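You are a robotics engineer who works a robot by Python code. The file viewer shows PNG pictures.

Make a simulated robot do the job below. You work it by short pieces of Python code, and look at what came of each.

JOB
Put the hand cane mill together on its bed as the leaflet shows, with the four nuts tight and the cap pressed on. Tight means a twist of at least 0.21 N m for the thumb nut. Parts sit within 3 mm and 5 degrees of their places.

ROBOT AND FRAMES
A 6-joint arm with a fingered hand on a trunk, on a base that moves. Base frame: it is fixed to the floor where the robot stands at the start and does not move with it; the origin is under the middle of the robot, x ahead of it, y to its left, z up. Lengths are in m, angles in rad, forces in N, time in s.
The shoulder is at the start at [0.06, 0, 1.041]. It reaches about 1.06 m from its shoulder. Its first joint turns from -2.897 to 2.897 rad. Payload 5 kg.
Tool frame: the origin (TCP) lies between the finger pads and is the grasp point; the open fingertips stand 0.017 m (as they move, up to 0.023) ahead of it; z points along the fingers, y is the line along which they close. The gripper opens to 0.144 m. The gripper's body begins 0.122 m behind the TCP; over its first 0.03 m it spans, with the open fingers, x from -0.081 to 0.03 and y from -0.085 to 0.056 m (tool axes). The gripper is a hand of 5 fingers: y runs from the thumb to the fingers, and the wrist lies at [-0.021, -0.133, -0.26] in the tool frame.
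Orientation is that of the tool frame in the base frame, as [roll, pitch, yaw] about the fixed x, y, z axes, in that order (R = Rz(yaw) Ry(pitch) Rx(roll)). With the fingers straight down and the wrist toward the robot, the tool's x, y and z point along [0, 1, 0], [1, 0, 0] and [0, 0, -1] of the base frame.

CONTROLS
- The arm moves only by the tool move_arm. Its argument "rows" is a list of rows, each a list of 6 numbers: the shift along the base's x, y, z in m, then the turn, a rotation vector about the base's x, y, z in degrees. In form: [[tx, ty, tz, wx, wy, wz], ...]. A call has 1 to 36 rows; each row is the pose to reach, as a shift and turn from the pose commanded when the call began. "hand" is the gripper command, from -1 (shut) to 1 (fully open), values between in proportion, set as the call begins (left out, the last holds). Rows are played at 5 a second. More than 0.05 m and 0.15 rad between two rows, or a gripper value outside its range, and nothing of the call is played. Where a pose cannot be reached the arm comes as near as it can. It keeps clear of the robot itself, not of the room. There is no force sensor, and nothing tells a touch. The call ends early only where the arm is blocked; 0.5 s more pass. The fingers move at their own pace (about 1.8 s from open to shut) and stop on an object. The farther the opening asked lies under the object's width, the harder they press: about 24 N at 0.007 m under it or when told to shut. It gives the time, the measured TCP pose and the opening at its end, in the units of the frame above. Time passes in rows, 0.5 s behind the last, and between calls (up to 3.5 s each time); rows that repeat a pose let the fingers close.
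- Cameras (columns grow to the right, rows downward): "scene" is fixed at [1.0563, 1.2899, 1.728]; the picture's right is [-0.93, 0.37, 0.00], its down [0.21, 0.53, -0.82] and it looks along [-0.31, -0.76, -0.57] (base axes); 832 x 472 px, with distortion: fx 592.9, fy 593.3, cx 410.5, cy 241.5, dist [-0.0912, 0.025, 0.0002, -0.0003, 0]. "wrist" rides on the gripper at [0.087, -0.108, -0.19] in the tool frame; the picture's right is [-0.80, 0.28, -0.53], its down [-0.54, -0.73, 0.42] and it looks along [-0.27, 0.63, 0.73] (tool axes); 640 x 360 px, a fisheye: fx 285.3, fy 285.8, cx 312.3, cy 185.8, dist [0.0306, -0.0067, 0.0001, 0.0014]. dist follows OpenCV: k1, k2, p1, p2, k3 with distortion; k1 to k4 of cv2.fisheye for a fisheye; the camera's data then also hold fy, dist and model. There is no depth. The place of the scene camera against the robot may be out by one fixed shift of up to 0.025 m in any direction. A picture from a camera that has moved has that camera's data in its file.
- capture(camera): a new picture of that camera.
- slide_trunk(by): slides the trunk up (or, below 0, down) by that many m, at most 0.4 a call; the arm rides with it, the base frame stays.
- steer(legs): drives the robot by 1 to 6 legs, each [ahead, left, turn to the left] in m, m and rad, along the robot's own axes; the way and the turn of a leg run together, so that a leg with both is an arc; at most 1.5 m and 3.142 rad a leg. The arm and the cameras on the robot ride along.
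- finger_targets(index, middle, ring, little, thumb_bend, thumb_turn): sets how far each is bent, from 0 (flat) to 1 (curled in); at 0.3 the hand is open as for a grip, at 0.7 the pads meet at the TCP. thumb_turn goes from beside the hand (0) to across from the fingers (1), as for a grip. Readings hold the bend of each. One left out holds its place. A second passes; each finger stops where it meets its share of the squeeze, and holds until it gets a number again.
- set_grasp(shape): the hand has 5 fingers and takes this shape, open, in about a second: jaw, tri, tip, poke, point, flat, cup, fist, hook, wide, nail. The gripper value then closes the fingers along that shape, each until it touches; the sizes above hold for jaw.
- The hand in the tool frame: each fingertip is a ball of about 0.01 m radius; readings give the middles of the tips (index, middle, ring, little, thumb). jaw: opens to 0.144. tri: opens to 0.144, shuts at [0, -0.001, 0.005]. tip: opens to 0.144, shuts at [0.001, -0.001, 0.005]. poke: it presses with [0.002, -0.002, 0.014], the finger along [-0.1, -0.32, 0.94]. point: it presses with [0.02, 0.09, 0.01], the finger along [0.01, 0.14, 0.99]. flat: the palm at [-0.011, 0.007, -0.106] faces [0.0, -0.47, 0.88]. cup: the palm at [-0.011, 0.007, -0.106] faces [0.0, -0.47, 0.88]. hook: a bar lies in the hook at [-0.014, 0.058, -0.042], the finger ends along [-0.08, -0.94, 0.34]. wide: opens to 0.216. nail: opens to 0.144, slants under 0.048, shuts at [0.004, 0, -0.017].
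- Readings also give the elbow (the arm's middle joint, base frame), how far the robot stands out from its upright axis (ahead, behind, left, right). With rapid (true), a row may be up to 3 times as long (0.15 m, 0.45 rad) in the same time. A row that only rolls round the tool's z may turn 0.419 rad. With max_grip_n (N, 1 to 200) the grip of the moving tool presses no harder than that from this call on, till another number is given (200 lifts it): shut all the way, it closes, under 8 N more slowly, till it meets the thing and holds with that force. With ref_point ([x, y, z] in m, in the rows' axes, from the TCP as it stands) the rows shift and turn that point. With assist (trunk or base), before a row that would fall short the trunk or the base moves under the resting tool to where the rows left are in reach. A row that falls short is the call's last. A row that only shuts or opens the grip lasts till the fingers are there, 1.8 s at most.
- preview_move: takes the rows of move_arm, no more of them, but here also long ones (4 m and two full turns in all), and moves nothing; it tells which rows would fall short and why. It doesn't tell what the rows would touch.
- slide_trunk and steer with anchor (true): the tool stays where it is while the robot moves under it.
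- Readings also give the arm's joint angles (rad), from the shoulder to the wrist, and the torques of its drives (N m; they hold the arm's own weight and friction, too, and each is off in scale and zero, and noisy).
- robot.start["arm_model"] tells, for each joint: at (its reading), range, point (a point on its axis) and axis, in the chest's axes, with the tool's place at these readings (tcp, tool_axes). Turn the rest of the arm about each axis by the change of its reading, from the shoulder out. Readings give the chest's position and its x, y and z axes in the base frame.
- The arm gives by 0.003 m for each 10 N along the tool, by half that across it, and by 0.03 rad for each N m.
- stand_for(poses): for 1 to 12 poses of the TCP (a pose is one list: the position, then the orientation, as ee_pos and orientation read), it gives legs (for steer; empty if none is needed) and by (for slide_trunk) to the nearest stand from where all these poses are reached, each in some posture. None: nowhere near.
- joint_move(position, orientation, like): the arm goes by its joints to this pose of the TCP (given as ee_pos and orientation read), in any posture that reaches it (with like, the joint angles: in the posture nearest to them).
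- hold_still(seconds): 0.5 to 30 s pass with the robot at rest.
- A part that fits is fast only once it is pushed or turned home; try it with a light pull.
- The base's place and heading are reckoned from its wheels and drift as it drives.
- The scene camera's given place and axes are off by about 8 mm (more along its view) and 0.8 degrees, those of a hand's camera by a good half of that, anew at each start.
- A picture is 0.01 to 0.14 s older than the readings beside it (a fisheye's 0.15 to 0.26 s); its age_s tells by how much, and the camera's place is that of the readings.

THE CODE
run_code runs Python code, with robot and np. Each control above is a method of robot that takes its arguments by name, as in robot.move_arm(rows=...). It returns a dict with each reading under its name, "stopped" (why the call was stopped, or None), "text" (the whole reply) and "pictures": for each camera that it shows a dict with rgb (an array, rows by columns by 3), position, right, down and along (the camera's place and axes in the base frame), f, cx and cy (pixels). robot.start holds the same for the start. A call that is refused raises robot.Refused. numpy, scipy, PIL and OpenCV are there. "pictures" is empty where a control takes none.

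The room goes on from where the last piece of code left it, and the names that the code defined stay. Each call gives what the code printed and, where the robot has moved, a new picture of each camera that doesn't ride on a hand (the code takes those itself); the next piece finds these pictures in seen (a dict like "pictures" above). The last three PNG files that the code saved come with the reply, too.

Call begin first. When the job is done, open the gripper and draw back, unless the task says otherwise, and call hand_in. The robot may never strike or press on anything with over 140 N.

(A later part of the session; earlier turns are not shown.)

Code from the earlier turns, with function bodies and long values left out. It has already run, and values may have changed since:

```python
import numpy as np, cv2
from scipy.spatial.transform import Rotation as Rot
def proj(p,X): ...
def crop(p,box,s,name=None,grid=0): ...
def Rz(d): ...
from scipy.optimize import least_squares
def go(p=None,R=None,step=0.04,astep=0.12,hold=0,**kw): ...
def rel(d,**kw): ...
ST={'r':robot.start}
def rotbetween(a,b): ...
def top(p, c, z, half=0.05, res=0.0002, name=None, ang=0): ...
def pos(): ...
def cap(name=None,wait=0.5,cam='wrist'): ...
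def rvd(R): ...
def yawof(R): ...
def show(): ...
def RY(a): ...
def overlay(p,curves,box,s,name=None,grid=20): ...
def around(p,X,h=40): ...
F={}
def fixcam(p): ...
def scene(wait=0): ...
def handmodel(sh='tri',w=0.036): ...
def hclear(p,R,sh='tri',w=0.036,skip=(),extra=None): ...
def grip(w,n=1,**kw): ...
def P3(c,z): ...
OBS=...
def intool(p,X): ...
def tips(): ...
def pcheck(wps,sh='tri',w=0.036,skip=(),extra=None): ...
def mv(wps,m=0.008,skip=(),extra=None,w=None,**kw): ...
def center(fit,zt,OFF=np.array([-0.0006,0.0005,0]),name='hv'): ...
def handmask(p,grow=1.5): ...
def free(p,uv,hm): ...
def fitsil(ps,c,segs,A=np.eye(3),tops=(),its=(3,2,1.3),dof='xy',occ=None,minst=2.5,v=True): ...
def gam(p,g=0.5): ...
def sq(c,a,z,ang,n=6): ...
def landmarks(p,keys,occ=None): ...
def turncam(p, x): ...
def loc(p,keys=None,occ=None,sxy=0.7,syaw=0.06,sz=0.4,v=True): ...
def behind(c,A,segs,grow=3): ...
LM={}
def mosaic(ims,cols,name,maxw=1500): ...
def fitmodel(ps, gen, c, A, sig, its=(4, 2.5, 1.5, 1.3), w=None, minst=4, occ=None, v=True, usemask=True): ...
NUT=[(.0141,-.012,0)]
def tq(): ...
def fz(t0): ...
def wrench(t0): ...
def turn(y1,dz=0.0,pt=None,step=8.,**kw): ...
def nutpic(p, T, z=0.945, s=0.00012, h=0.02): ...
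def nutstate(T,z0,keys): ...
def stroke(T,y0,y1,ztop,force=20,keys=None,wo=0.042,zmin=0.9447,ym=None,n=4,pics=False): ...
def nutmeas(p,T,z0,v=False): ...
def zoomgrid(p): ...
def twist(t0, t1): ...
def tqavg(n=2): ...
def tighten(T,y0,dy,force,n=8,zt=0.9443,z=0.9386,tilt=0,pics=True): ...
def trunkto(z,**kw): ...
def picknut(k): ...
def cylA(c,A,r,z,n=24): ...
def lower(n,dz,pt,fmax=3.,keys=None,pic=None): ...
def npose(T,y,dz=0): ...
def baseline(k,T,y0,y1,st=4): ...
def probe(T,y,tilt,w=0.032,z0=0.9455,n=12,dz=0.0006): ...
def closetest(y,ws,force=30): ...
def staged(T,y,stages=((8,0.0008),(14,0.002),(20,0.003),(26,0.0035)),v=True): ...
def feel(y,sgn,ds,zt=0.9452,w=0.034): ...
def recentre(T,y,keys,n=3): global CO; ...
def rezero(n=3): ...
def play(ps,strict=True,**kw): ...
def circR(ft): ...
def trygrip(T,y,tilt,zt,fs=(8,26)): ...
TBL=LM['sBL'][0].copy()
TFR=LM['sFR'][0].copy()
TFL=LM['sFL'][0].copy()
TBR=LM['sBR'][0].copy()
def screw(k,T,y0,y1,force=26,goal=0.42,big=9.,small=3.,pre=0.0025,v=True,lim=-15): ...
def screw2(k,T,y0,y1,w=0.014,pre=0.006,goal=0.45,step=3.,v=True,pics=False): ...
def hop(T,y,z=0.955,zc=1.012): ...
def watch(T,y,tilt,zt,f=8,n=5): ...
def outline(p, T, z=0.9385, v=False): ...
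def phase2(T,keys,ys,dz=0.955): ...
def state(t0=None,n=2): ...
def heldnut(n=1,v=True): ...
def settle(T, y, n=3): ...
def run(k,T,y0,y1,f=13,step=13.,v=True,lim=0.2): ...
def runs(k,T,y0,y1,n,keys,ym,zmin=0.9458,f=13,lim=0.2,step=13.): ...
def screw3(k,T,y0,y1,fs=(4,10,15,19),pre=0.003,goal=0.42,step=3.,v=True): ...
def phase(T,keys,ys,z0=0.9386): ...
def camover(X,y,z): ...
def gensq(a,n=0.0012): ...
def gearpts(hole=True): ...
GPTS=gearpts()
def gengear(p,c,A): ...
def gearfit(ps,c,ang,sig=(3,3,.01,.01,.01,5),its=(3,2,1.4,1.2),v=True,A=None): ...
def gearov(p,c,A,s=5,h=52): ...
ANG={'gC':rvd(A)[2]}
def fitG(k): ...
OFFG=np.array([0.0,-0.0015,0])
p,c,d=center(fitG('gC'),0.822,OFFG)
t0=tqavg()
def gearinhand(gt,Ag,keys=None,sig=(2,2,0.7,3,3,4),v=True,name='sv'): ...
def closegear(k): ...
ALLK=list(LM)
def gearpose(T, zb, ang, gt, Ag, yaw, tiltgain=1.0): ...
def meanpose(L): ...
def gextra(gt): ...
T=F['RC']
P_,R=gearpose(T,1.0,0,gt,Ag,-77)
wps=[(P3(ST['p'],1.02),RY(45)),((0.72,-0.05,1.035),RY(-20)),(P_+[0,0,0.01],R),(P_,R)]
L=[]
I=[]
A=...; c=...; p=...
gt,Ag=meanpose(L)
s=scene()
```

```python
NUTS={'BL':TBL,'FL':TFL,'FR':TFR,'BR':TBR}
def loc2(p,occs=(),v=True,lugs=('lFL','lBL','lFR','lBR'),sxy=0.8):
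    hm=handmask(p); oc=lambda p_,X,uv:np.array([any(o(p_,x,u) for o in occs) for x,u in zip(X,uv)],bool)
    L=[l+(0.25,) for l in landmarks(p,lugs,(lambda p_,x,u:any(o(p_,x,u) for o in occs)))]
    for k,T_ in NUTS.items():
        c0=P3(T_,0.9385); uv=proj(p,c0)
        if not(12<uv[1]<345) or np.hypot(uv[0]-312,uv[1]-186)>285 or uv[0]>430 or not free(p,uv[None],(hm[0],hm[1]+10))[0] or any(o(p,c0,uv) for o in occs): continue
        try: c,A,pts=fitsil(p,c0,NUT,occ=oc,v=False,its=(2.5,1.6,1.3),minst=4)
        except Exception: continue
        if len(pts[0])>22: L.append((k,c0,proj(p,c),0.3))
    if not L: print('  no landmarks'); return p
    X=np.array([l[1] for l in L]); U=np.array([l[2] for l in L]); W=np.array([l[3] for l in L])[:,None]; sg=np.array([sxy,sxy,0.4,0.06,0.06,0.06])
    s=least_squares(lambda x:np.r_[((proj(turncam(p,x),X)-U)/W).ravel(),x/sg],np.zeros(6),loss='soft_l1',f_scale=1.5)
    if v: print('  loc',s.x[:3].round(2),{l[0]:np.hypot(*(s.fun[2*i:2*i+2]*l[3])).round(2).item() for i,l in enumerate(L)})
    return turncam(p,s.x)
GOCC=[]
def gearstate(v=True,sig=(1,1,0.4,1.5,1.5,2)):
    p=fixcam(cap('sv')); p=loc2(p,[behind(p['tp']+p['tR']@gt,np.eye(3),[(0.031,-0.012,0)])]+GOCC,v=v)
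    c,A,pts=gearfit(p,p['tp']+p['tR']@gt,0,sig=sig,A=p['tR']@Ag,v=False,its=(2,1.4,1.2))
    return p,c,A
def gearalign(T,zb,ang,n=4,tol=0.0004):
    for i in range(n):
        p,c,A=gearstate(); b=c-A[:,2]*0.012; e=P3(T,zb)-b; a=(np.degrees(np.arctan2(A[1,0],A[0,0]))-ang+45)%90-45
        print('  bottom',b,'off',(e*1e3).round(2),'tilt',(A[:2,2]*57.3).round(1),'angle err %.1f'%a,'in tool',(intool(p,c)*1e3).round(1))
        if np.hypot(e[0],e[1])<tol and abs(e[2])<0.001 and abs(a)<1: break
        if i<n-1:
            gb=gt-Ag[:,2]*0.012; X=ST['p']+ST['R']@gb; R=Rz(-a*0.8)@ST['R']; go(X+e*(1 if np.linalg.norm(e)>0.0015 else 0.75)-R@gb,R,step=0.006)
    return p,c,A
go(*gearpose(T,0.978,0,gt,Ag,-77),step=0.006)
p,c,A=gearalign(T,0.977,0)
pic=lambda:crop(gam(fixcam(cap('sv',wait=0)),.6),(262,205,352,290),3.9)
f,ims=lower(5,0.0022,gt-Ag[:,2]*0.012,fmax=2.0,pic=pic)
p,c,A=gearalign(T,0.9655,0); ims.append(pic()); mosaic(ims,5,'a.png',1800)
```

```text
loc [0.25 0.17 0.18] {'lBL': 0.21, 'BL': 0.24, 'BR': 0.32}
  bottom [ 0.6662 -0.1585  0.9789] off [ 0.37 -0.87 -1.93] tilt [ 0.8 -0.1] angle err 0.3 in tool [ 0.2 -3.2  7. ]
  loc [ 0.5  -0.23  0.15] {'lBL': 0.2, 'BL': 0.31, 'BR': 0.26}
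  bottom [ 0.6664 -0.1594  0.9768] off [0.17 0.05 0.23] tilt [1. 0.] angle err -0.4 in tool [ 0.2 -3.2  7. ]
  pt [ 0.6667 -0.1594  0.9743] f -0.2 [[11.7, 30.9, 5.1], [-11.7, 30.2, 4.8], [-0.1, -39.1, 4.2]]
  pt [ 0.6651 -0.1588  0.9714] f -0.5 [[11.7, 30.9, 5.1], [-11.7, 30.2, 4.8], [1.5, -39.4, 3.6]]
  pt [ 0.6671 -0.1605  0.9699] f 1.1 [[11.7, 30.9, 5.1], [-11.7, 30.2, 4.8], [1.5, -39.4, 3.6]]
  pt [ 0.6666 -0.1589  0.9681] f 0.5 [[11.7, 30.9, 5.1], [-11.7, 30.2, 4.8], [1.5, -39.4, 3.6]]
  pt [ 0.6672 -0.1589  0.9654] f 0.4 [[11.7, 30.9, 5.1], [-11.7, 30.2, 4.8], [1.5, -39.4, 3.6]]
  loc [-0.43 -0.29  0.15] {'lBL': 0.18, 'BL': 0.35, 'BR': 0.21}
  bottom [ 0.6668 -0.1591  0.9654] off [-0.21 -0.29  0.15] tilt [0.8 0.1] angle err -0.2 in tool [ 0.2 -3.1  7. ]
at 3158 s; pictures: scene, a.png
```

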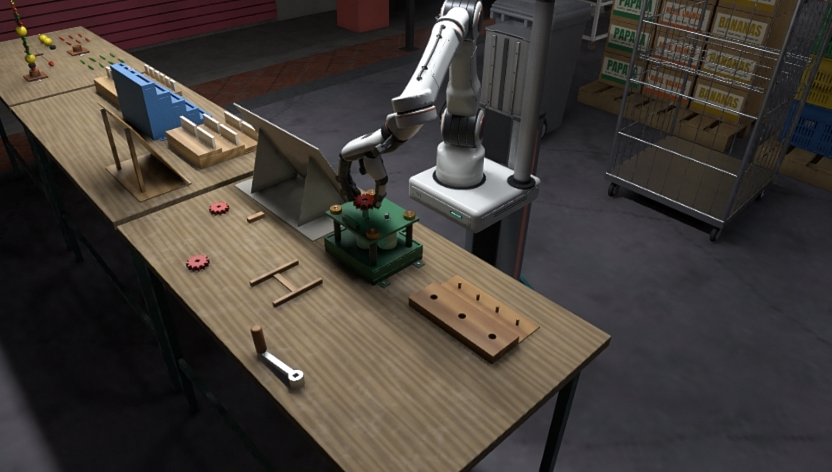

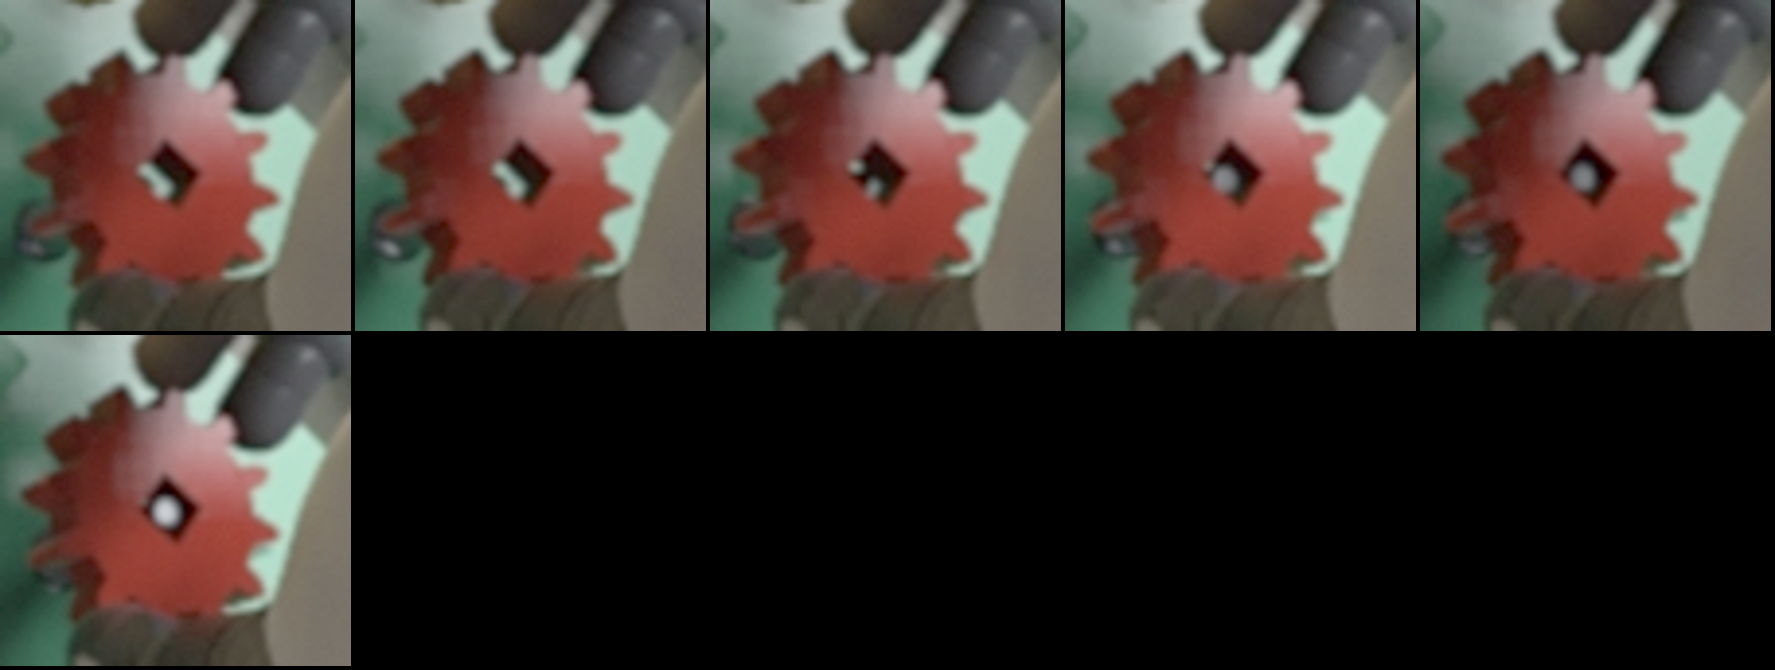

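```python
f,ims=lower(9,0.0015,gt-Ag[:,2]*0.012,fmax=2.5,pic=pic); mosaic(ims,5,'a.png',1800)
p,c,A=gearstate(); print(c,intool(p,c)*1e3)
```

```text
pt [ 0.6651 -0.1603  0.9641] f 0.2 [[11.7, 30.9, 5.1], [-11.7, 30.2, 4.8], [0.1, -38.6, 3.9]]
  pt [ 0.6665 -0.1593  0.9616] f 0.2 [[11.7, 30.9, 5.1], [-11.7, 30.2, 4.8], [0.1, -38.6, 3.9]]
  pt [ 0.6668 -0.1598  0.9605] f 1.0 [[11.7, 30.9, 5.1], [-11.7, 30.2, 4.8], [0.1, -38.6, 3.9]]
  pt [ 0.6665 -0.1599  0.9576] f 0.3 [[11.7, 30.9, 5.1], [-11.7, 30.2, 4.8], [0.1, -38.6, 3.9]]
  pt [ 0.6655 -0.1598  0.9578] f 0.5 [[11.7, 30.9, 5.1], [-11.7, 30.2, 4.8], [0.1, -38.6, 3.9]]
  pt [ 0.6668 -0.1593  0.9557] f 0.4 [[11.7, 30.9, 5.1], [-11.7, 30.2, 4.8], [0.1, -38.6, 3.9]]
  pt [ 0.6665 -0.1603  0.9548] f 0.2 [[11.7, 30.9, 5.1], [-11.7, 30.2, 4.8], [0.1, -38.6, 3.9]]
  pt [ 0.6676 -0.1591  0.953 ] f 0.3 [[11.7, 30.9, 5.1], [-11.7, 30.2, 4.8], [-0.2, -39.1, 4.3]]
  pt [ 0.6662 -0.1593  0.9516] f 0.2 [[11.7, 30.9, 5.1], [-11.7, 30.2, 4.8], [-0.5, -38.6, 3.5]]
  loc [-0.14 -0.48 -0.01] {'lBL': 0.68, 'BL': 0.41}
[ 0.6652 -0.159   0.9635] [ 0.0017 -3.2689  6.9543]
at 3164 s; pictures: scene, a.png
```

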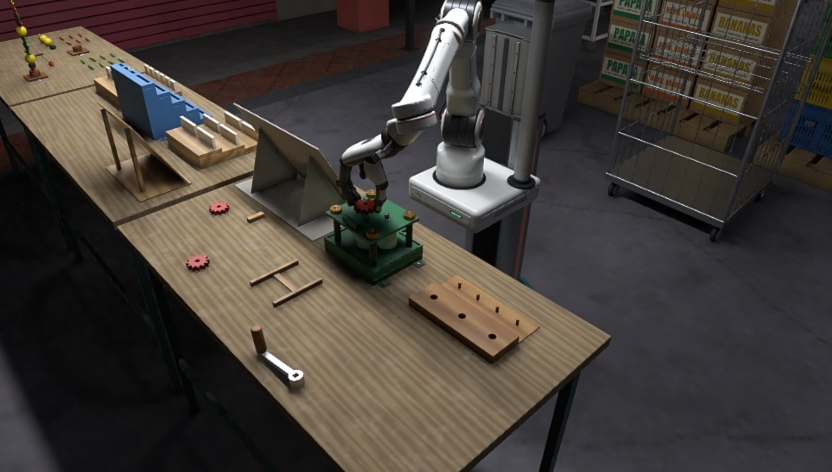

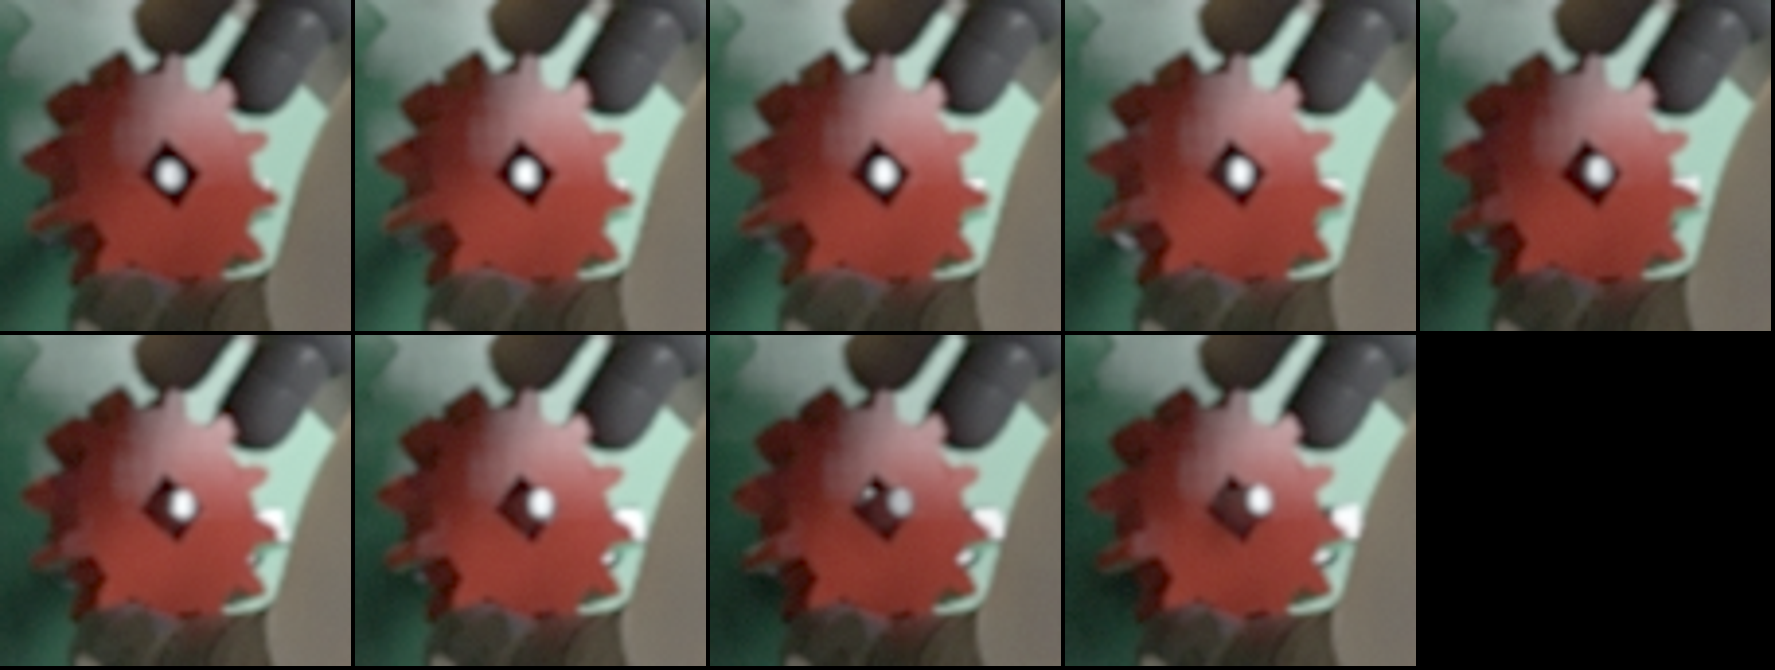

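```python
gb=gt-Ag[:,2]*0.012
print(hclear(ST['p']-[0,0,0.025],ST['R'],'tri',0.062,('top','bed','table')))
f,ims=lower(7,0.003,gb,fmax=2.5)
if f<2.5: f,ims=lower(6,0.001,gb,fmax=2.0,pic=pic)
p,c,A=gearstate(); print(c,intool(p,c)*1e3,A[:,2]); mosaic([gearov(p,c,A),crop(gam(scene(),.7),around(s,c,26),10)],2,'a.png')
```

```text
(0.005, 'nBR')
  pt [ 0.6673 -0.1597  0.9478] f -0.2 [[11.8, 31.0, 5.6], [-12.7, 30.5, 5.9], [-0.5, -38.6, 3.5]]
  pt [ 0.665  -0.1604  0.9459] f -1.3 [[11.8, 31.0, 5.6], [-12.7, 30.5, 5.9], [-0.5, -38.6, 3.5]]
  pt [ 0.6667 -0.1595  0.9433] f 0.1 [[11.8, 31.0, 5.6], [-12.7, 30.5, 5.9], [-0.5, -38.6, 3.5]]
  pt [ 0.6659 -0.1591  0.9403] f -0.1 [[11.8, 31.0, 5.6], [-12.7, 30.5, 5.9], [-0.5, -38.6, 3.5]]
  pt [ 0.6665 -0.1595  0.9355] f -0.7 [[11.8, 31.0, 5.6], [-12.7, 30.5, 5.9], [-0.5, -38.6, 3.5]]
  pt [ 0.6674 -0.1597  0.933 ] f -0.2 [[11.8, 31.0, 5.6], [-12.7, 30.5, 5.9], [-0.5, -38.6, 3.5]]
  pt [ 0.6675 -0.1595  0.9313] f -0.3 [[11.8, 31.0, 5.6], [-12.7, 30.5, 5.9], [-0.5, -38.6, 3.5]]
  pt [ 0.6662 -0.1589  0.93  ] f 0.7 [[11.8, 31.0, 5.6], [-12.7, 30.5, 5.9], [-0.5, -38.6, 3.5]]
  pt [ 0.6661 -0.1582  0.9277] f -1.3 [[11.8, 31.0, 5.6], [-12.7, 30.5, 5.9], [-0.5, -38.6, 3.5]]
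  pt [ 0.6665 -0.1588  0.9267] f 0.7 [[11.8, 31.0, 5.6], [-12.7, 30.5, 5.9], [-0.5, -38.6, 3.5]]
  pt [ 0.6667 -0.1591  0.9265] f -0.6 [[11.8, 31.0, 5.6], [-12.7, 30.5, 5.9], [-0.5, -38.6, 3.5]]
  pt [ 0.666  -0.1595  0.9271] f 1.9 [[11.8, 31.0, 5.6], [-12.7, 30.5, 5.9], [-0.5, -38.6, 3.5]]
  pt [ 0.6662 -0.1597  0.9269] f 4.7 [[11.9, 31.4, 5.6], [-12.7, 30.5, 5.9], [-0.5, -38.6, 3.5]]
   again 3.6
  loc [ 1.22 -0.2  -0.02] {'BL': 0.09}
[ 0.6676 -0.1599  0.9384] [ 0.3903 -2.8722  6.8649] [-0.0208  0.0007  0.9998]
at 3173 s; pictures: scene, a.png
```

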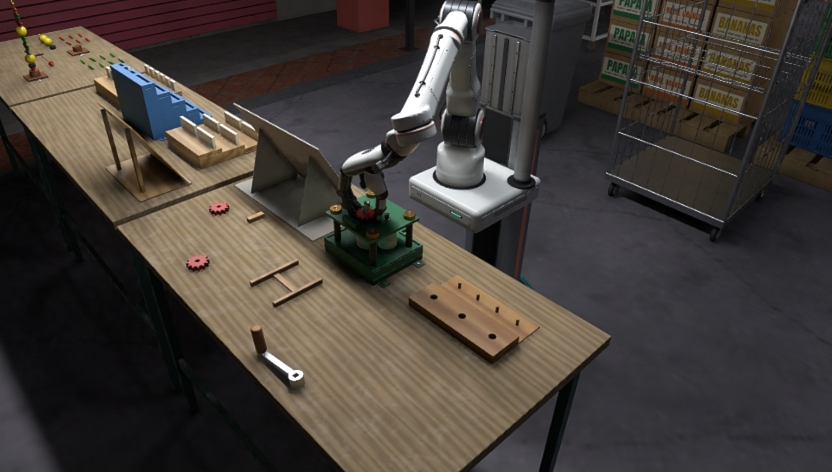

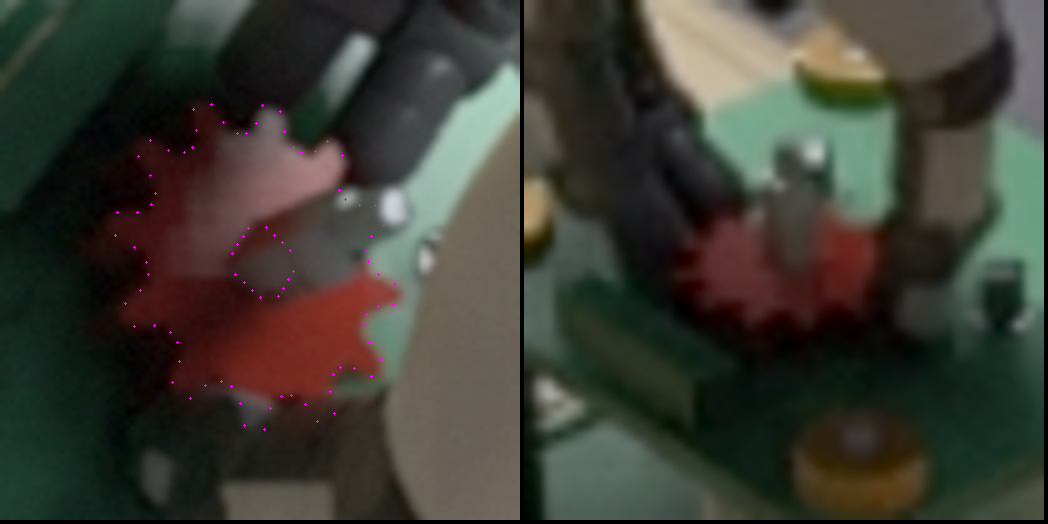

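```python
rel([0,0,0.0012]); grip(0.058,2); rel([0,0,0.06],step=0.015); OBS['gearC']=('c',F['RC'],0.0305,0.92,0.939)
GOCC=[behind(P3(F['RC'],0.9385),np.eye(3),[(0.031,-0.012,0),(0.008,0,0.036)])]
rezero()
P_,R=camover((0.65,-0.16),-60,1.0); mv([(P_,R)],step=0.03); p=loc2(fixcam(cap('sv')),GOCC)
c,A,pts=gearfit(p,P3(F['RC'],0.9385),0,sig=(2,2,2,2,2,5))
mosaic([gearov(p,c,A,7,55),crop(gam(p,.7),(0,0,640,360),1.5)],2,'a.png',1800)
```

```text
rezero [-0.5  1.6  0.3] [-0.28  0.17  0.06]
Traceback (most recent call last):
  File "code196", line 4, in <module>
    P_,R=camover((0.65,-0.16),-60,1.0); mv([(P_,R)],step=0.03); p=loc2(fixcam(cap('sv')),GOCC)
                                        ~~^^^^^^^^^^^^^^^^^^^^
Stop: unsafe ((-0.0145, 'leaf'), 0.0, 0.145, 1.33, 2.1, array([-0.22, -0.21,  0.  ,  2.1 , -1.06,  1.33,  1.15]))
at 3179 s; pictures: scene
```

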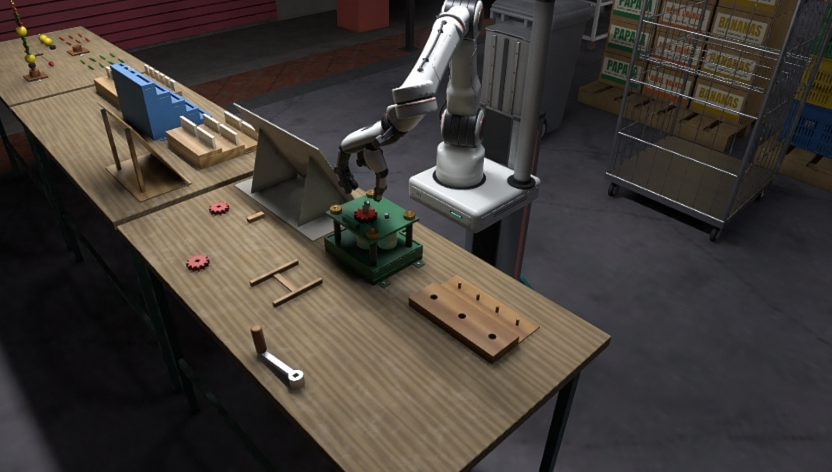

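```python
P_,R=camover((0.64,-0.15),0,1.01); P_=P_+[0,0.03,0]; mv([(P3(ST['p'],1.015),ST['R']),(P_,R)],step=0.03); p=loc2(fixcam(cap('sv')),GOCC)
c,A,pts=gearfit(p,P3(F['RC'],0.9385),0,sig=(2,2,2,2,2,5)); I=[gearov(p,c,A,6,50)]
for k in ('RL','RR'): fitmodel(p,gensq(0.009),F[k],Rz(45),[2,2,.01,.01,.01,10],its=(2,1.5,1.2),w=(-.6,-.2,-.4))
trunkto(1.18); grip(0.066,1); k='gA'
wps=[((0.86,-0.3,1.18),RY(-30)),(P3(F[k],1.14)+[0.04,0.03,0],RY(-90)),(P3(F[k],0.95)+[0.02,0,0],RY(-100)),(P3(F[k],0.87),RY(-100))]
print(pcheck(wps,'tri',0.066)); mv(wps,step=0.03,astep=0.1); show()
p=fixcam(cap('hv')); I.append(top(gam(p,.7),F[k],0.8115,0.045,0.00015)); I.append(crop(gam(p,.7),(0,0,640,360),1.5)); I.append(crop(gam(scene(),.7),(130,20,400,270),2.2)); mosaic(I,2,'a.png',1800)
```

```text
loc [-0.12  0.27  0.11] {'BL': 0.42, 'BR': 0.42}
  fit [ 0.6681 -0.1588  0.9365] rot [-0.73 -0.56 -0.53] res 0.09 n 59
  fit [ 0.629  -0.1212  0.939 ] rot [-0.   -0.   44.73] res 0.06 n 11
numpy/_core/fromnumeric.py:3860: RuntimeWarning: Mean of empty slice.
  return _methods._mean(a, axis=axis, dtype=dtype,
numpy/_core/_methods.py:144: RuntimeWarning: invalid value encountered in scalar divide
  ret = ret.dtype.type(ret / rcount)
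  fit [ 0.6278 -0.1964  0.939 ] rot [ 0.  0. 45.] res nan n 0
rezero [ 0.1  0.5 -0.2] [ 0.02  0.03 -0.03]
chest [ 0.1251 -0.2727  1.1773] pos [ 0.7501 -0.2091  1.191 ]
((0.0301, 'sup2'), 0.0, 0.071, 0.75, 1.86, array([ 0.33,  1.04,  0.  ,  1.11, -1.1 ,  1.2 ,  1.5 ]))
t 3195.6 pos [ 0.8345 -0.6361  0.8696] err mm [ 0.3  0.6 -0.4] rot err [ 0.16 -0.26  0.23] yaw -99.8 w 0.0649 q [ 0.34  1.03  0.    1.12 -1.09  1.19  1.51]
at 3196 s; pictures: scene, a.png
```

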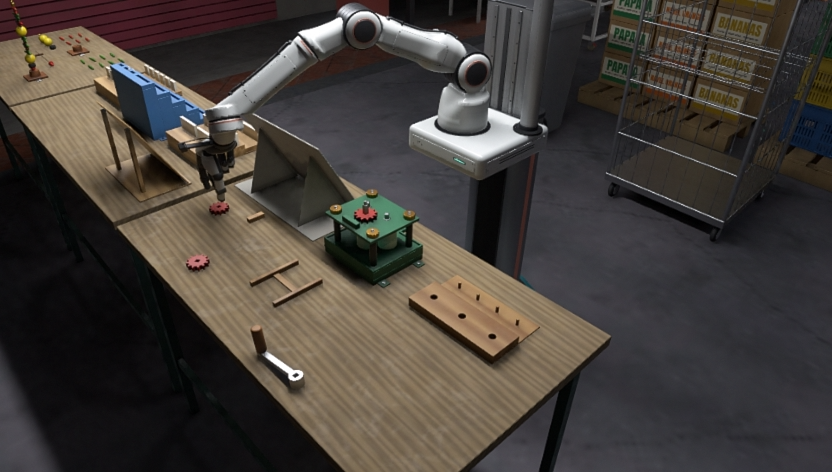

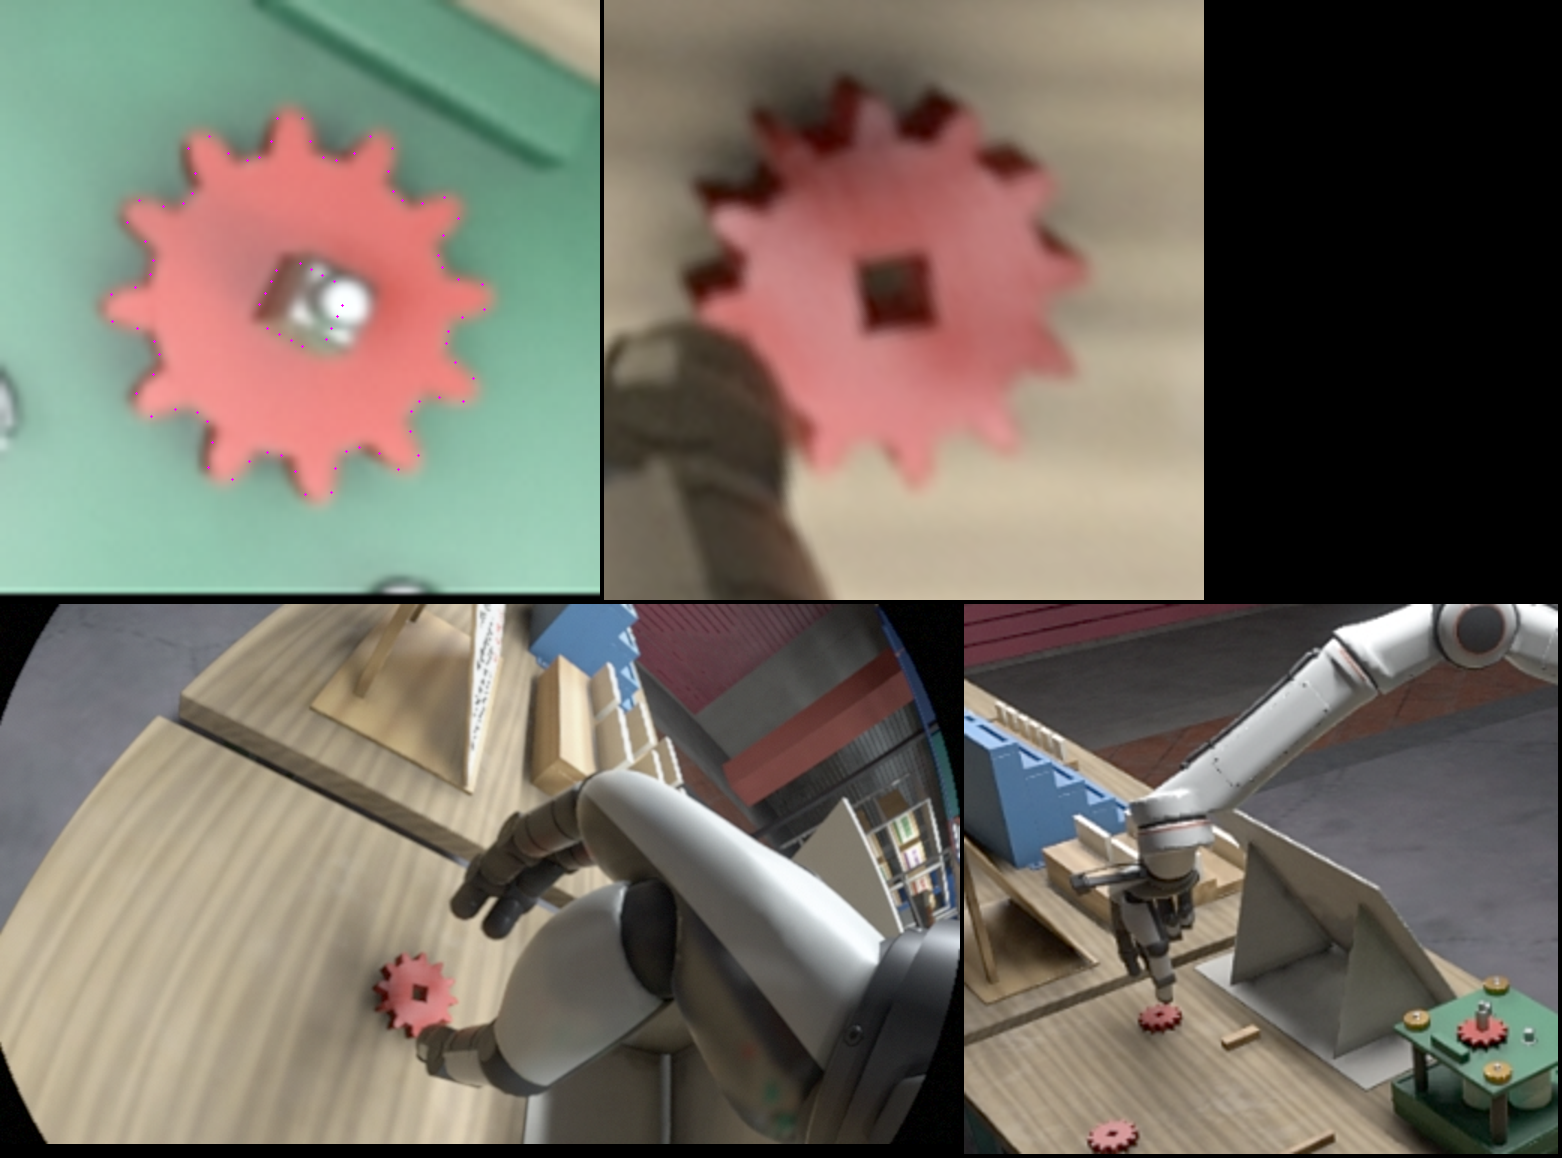

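```python
c,A,pts=gearfit(p,P3((0.835,-0.6365),0.8115),6.5); F['gA']=c; ANG['gA']=rvd(A)[2]; OFFG=np.array([0.0,-0.0028,0])
y=ANG['gA']+75-180
print(pcheck([(P3(c,0.8175),RY(y))],'tri',0.066,skip=('table','gA')))
go(P3(c,0.845)-RY(y)@OFFG,RY(y),step=0.012)
p,c,d=center(fitG('gA'),0.825,OFFG); F['gA']=c; rel(d,step=0.008)
gt,Ag=closegear('gA')
```

```text
fit [ 0.8352 -0.6354  0.8115] rot [ 0.   -0.    6.67] res 0.15 n 69
((0.0305, 'sup2'), 0.0, 0.033, 1.12, 1.12, array([ 0.33,  1.12,  0.  ,  1.11, -1.11,  1.12,  1.58]))
  part [ 0.8347 -0.6363  0.8115] in tool [-0.1 -2.2 33.2] move [ -0.1  -0.5 -19.7]
  part [ 0.835  -0.6373  0.8115] in tool [-0.5 -2.  14.8] move [-0.5 -0.7 -8.7]
  part [ 0.8354 -0.6361  0.8115] in tool [ 0.2 -2.9  6.5] move [ 0.2  0.  -0.4]
0.047 [[12.0, 31.2, 5.0], [-13.0, 29.0, 5.3], [-0.4, -39.4, 4.3]]
  gear in tool [ 0.34 -2.64  6.75] world tilt [-0.9 -0.4] angle 9.6 w 0.0466
0.046 [[12.8, 32.7, 5.8], [-13.0, 29.0, 5.3], [-0.4, -39.4, 4.3]]
  gear in tool [ 0.33 -2.02  7.91] world tilt [ 1.1 -1.2] angle 10.3 w 0.046
at 3205 s; pictures: scene, a.png
```

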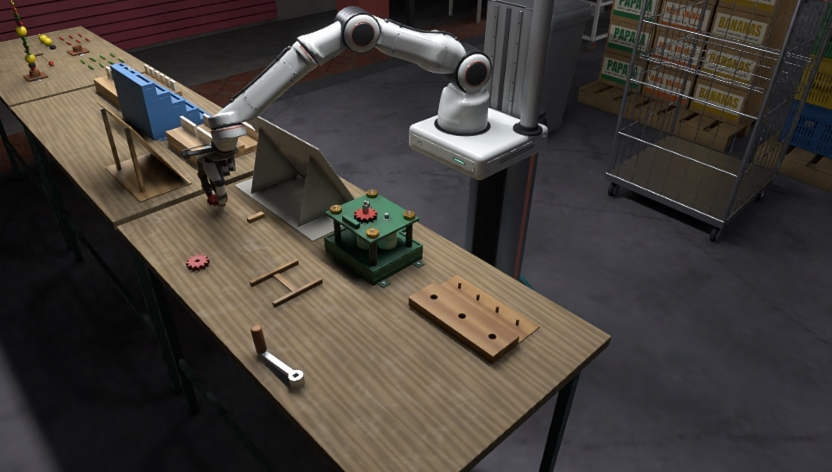

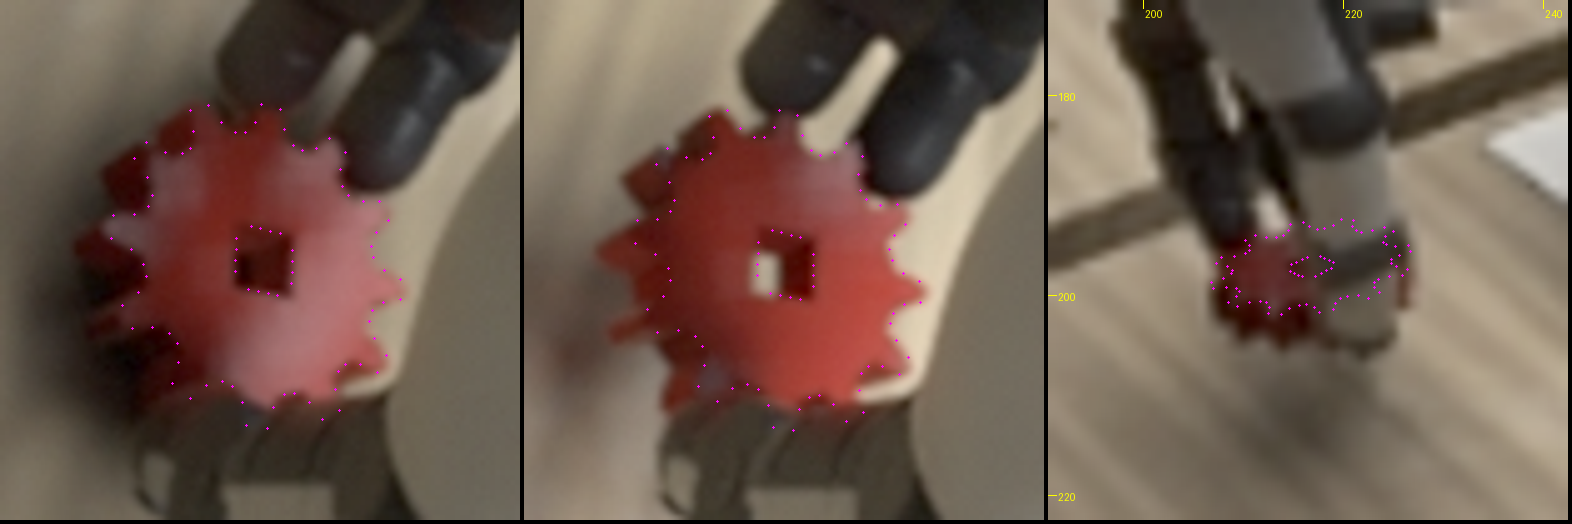

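```python
gt[2]=0.007; ex=gextra(gt)
wps=[(P3(F['gA'],0.95)+[0.02,0,0],RY(-100)),(P3(F['gA'],1.14)+[0.04,0.03,0],RY(-90)),((0.86,-0.3,1.19),RY(-35)),((0.66,-0.1,1.21),RY(-30))]
print(pcheck(wps,'tri',0.047,extra=ex)); mv(wps,step=0.03,astep=0.1,extra=ex); trunkto(0.99)
def gearboth(P_,R,n=3):
    L=[]
    for i in range(n):
        go(P_+[0,0,-0.004*i],R); p=fixcam(cap('sv')); p=loc2(p,[behind(p['tp']+p['tR']@gt,np.eye(3),[(0.031,-0.012,0)])]+GOCC); s=scene()
        hm=handmask(p); H=handmodel('tri',ST['r']['width']); X=H[:,:3]@p['tR'].T+p['tp']; uvh=proj(s,X); rh=H[:,3]/np.linalg.norm(X-s['position'],axis=1)*593+0.7
        dg=np.linalg.norm(p['tp']-s['position']); fr=np.linalg.norm(X-s['position'],axis=1)<dg+0.02
        occ=lambda p_,X_,uv:(np.linalg.norm(uv[:,None]-uvh[fr][None],axis=2)<rh[fr][None]).any(1) if p_['model']!='fisheye' else np.zeros(len(uv),bool)
        c,A,pts=fitmodel([p,s],gengear,p['tp']+p['tR']@gt,p['tR']@Ag,(2,2,2,3,3,4),its=(2,1.4,1.1),occ=occ,v=False); L.append((intool(p,c),p['tR'].T@A))
        print('  in tool',(L[-1][0]*1e3).round(2),'tilt',(A[:2,2]*57.3).round(1),'angle %.1f'%(np.degrees(np.arctan2(A[1,0],A[0,0]))%90),[len(x) for x in pts])
    mosaic([gearov(p,c,A),overlay(gam(s,.7),[GPTS[0]@A.T+c],around(s,c,26),10)],2,'a.png')
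    return meanpose(L)
P_,R=gearpose((0.62,-0.10),0.995,45,gt,Ag,-64); mv([(P_,R)],extra=ex,step=0.03,astep=0.1)
gt,Ag=gearboth(P_,R)
P_,R=gearpose(F['RL'],0.9265,45,gt,Ag,27); print(yawof(R),hclear(P_,R,'tri',0.056,('top','bed','table')))
```

```text
((0.0339, 'sup2'), 0.0, 0.067, 1.03, 1.92, array([-0.58, -0.1 ,  0.  ,  1.92, -1.01,  1.28,  0.98]))
rezero [-0.4  0.3 -1.1] [-0.02  0.01  0.  ]
chest [ 0.1253 -0.272   0.9931] pos [ 0.6602 -0.1006  1.0213]
  loc [-0.08  0.12  0.35] {'lFL': 0.18, 'lBL': 0.28, 'BL': 0.18, 'BR': 0.23}
  in tool [ 2.42 -3.13  6.16] tilt [-1.4 -0.5] angle 44.4 [57, 58]
  loc [0.96 0.25 0.23] {'lFL': 0.14, 'lBL': 0.26, 'BL': 0.21, 'BR': 0.08}
  in tool [ 1.79 -2.89  6.27] tilt [-1.4 -0.2] angle 45.5 [62, 60]
  loc [ 0.68 -0.4   0.25] {'lFL': 0.02, 'lBL': 0.31, 'BL': 0.2, 'BR': 0.15}
  in tool [ 1.77 -2.87  6.28] tilt [-1.4 -0.3] angle 45.6 [60, 61]
26.133007076962393 (0.003, 'gearC')
at 3222 s; pictures: scene, a.png
```

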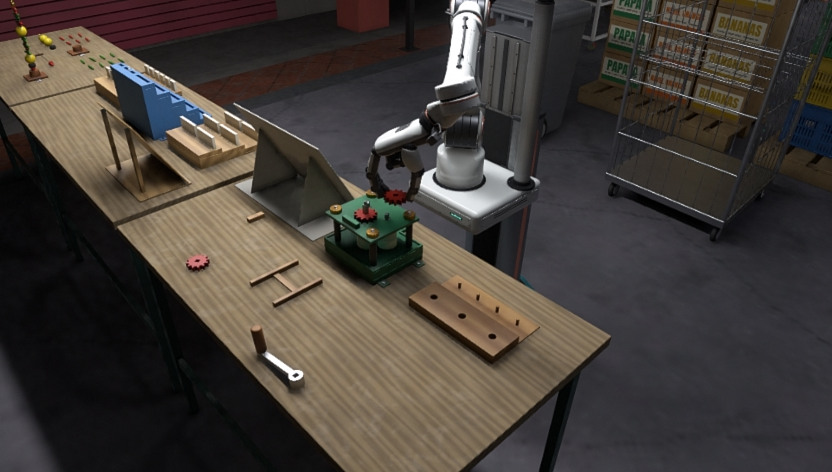

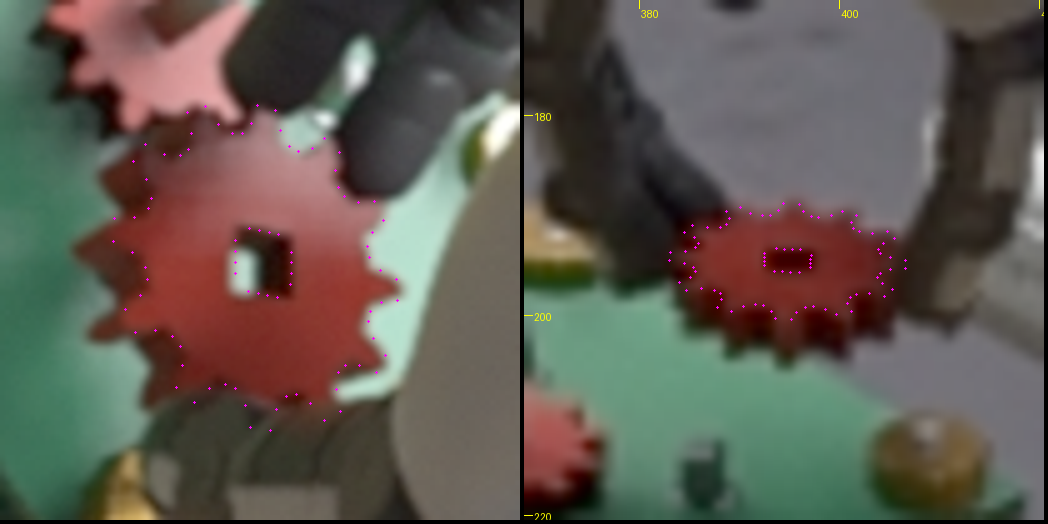

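```python
gt=np.array([0.0018,-0.00288,0.00627]); T=F['RL']; ex=gextra(gt)
P_,R=gearpose(T,0.985,44.8,gt,Ag,27); P2,_=gearpose(T,0.945,44.8,gt,Ag,27)
wps=[(P_+[-0.01,0.01,0.005],R),(P_,R),(P2,R)]; print(pcheck(wps,'tri',0.047,extra=ex)); mv(wps,m=0.002,extra=ex,step=0.015,astep=0.1)
p,c,A=gearalign(T,0.9415,44.8)
s=scene(); mosaic([overlay(gam(p,.7),[GPTS[0]@A.T+c,GPTS[0]+P3(F['RC'],0.9385),sq(T,0.0105,0.939,45)],(255,190,385,300),7),overlay(gam(s,.7),[GPTS[0]@A.T+c],around(s,c,30),10),crop(gam(p,.7),(0,0,640,360),1.5)],2,'a.png',1700)
```

```text
((0.007, 'gearC'), 0.0, 0.159, 0.62, 2.23, array([-0.25, -0.26,  0.  ,  2.23,  0.03,  0.62, -0.51]))
  loc [0.16 0.44 0.01] {'lFL': 0.09, 'FL': 0.14}
  bottom [ 0.6297 -0.1222  0.945 ] off [-0.72  1.19 -3.47] tilt [-0.2  0.9] angle err -0.1 in tool [ 2.  -2.8  6.4]
  loc [0.06 0.67 0.08] {'lFL': 0.22, 'FL': 0.21}
  bottom [ 0.6293 -0.1207  0.9409] off [-0.27 -0.28  0.59] tilt [-0.2  0.7] angle err -0.1 in tool [ 2.  -2.8  6.3]
at 3228 s; pictures: scene, a.png
```

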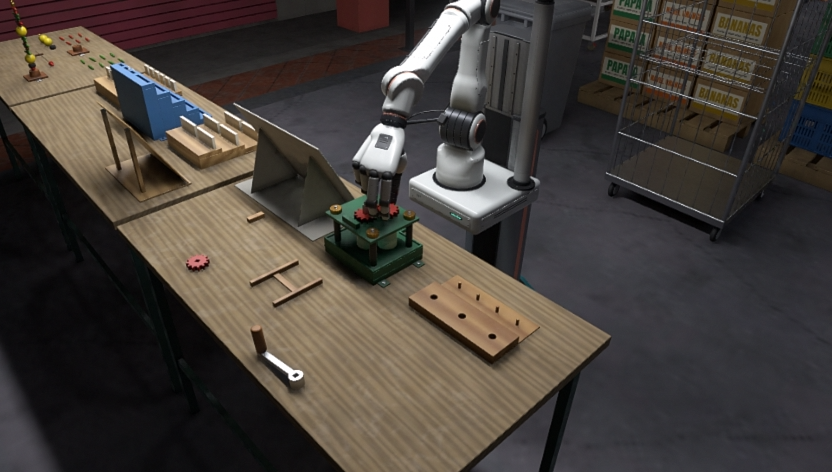

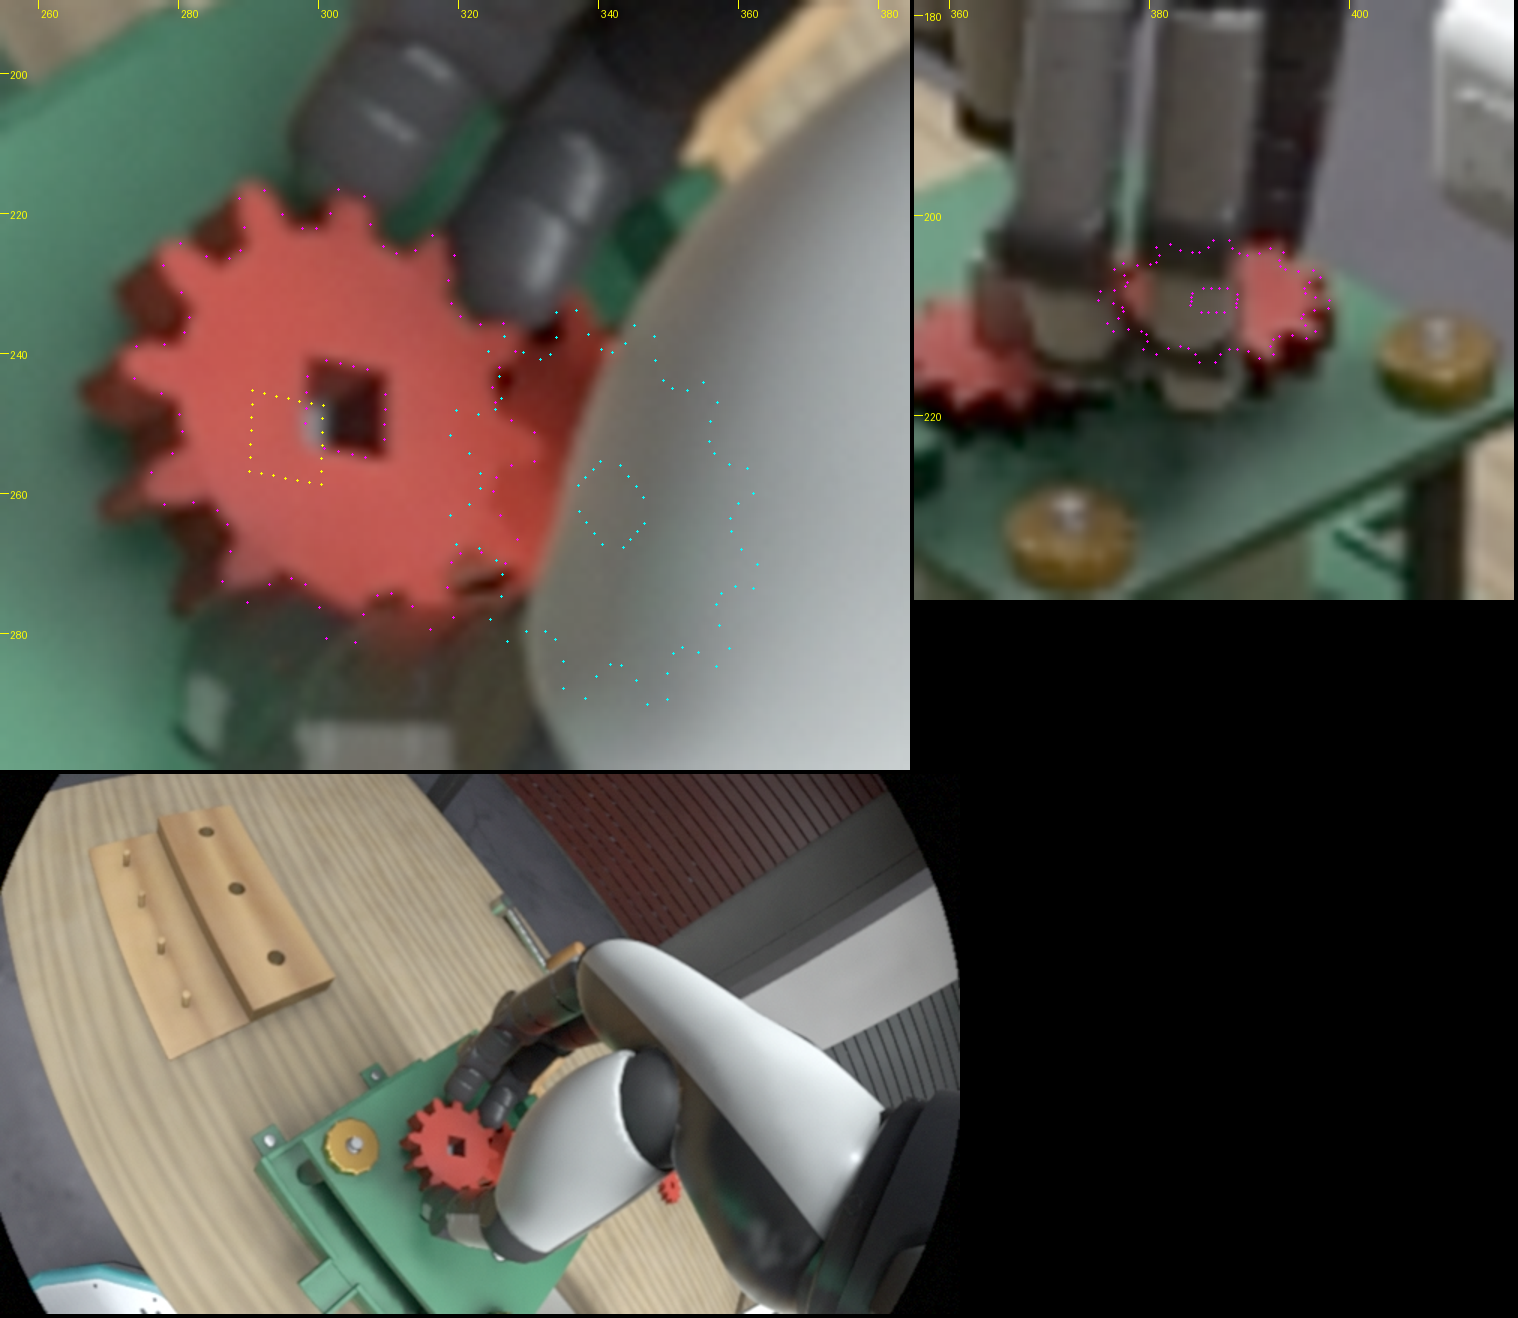

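```python
gb=gt-Ag[:,2]*0.012
f,ims=lower(12,0.0014,gb,fmax=2.5,pic=pic); mosaic(ims,5,'a.png',1800)
p,c,A=gearstate(); print(c,intool(p,c)*1e3,A[:,2])
```

```text
pt [ 0.6288 -0.1202  0.9387] f 0.3 [[12.8, 32.7, 5.8], [-11.8, 27.7, 6.6], [-0.1, -39.4, 3.4]]
  pt [ 0.6287 -0.1214  0.9394] f 2.2 [[12.8, 32.7, 5.8], [-11.8, 27.7, 6.6], [-0.1, -39.4, 3.4]]
  pt [ 0.6284 -0.1192  0.9366] f 1.4 [[12.8, 32.7, 5.8], [-11.8, 27.7, 6.6], [-0.1, -39.4, 3.4]]
  pt [ 0.6295 -0.121   0.9354] f 1.5 [[12.8, 32.7, 5.8], [-11.8, 27.7, 6.6], [-0.1, -39.4, 3.4]]
  pt [ 0.6282 -0.1207  0.9337] f 2.0 [[12.8, 32.7, 5.8], [-11.8, 27.7, 6.6], [-0.1, -39.4, 3.4]]
  pt [ 0.6295 -0.1209  0.9332] f 2.4 [[12.8, 32.7, 5.8], [-11.8, 27.7, 6.6], [0.1, -38.5, 4.2]]
  pt [ 0.6294 -0.1206  0.9322] f 2.2 [[12.8, 32.7, 5.8], [-11.8, 27.7, 6.6], [0.1, -38.5, 4.2]]
  pt [ 0.6274 -0.1208  0.9288] f 2.2 [[12.8, 32.7, 5.8], [-11.8, 27.7, 6.6], [0.1, -38.5, 4.2]]
  pt [ 0.6289 -0.1203  0.9297] f 2.0 [[12.8, 32.7, 5.8], [-11.8, 27.7, 6.6], [0.1, -38.5, 4.2]]
  pt [ 0.6292 -0.1197  0.9279] f 2.2 [[12.8, 32.7, 5.8], [-11.8, 27.7, 6.6], [0.1, -38.5, 4.2]]
  pt [ 0.6286 -0.1218  0.9265] f 3.5 [[12.8, 32.7, 5.8], [-11.8, 27.7, 6.6], [-0.2, -39.1, 4.2]]
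   again 4.3
  loc [ 0.13 -0.12  0.02] {'lFL': 0.13, 'FL': 0.12}
[ 0.6295 -0.1212  0.9392] [ 1.8143 -2.4326  6.2728] [-0.0005  0.0008  1.    ]
at 3236 s; pictures: scene, a.png
```

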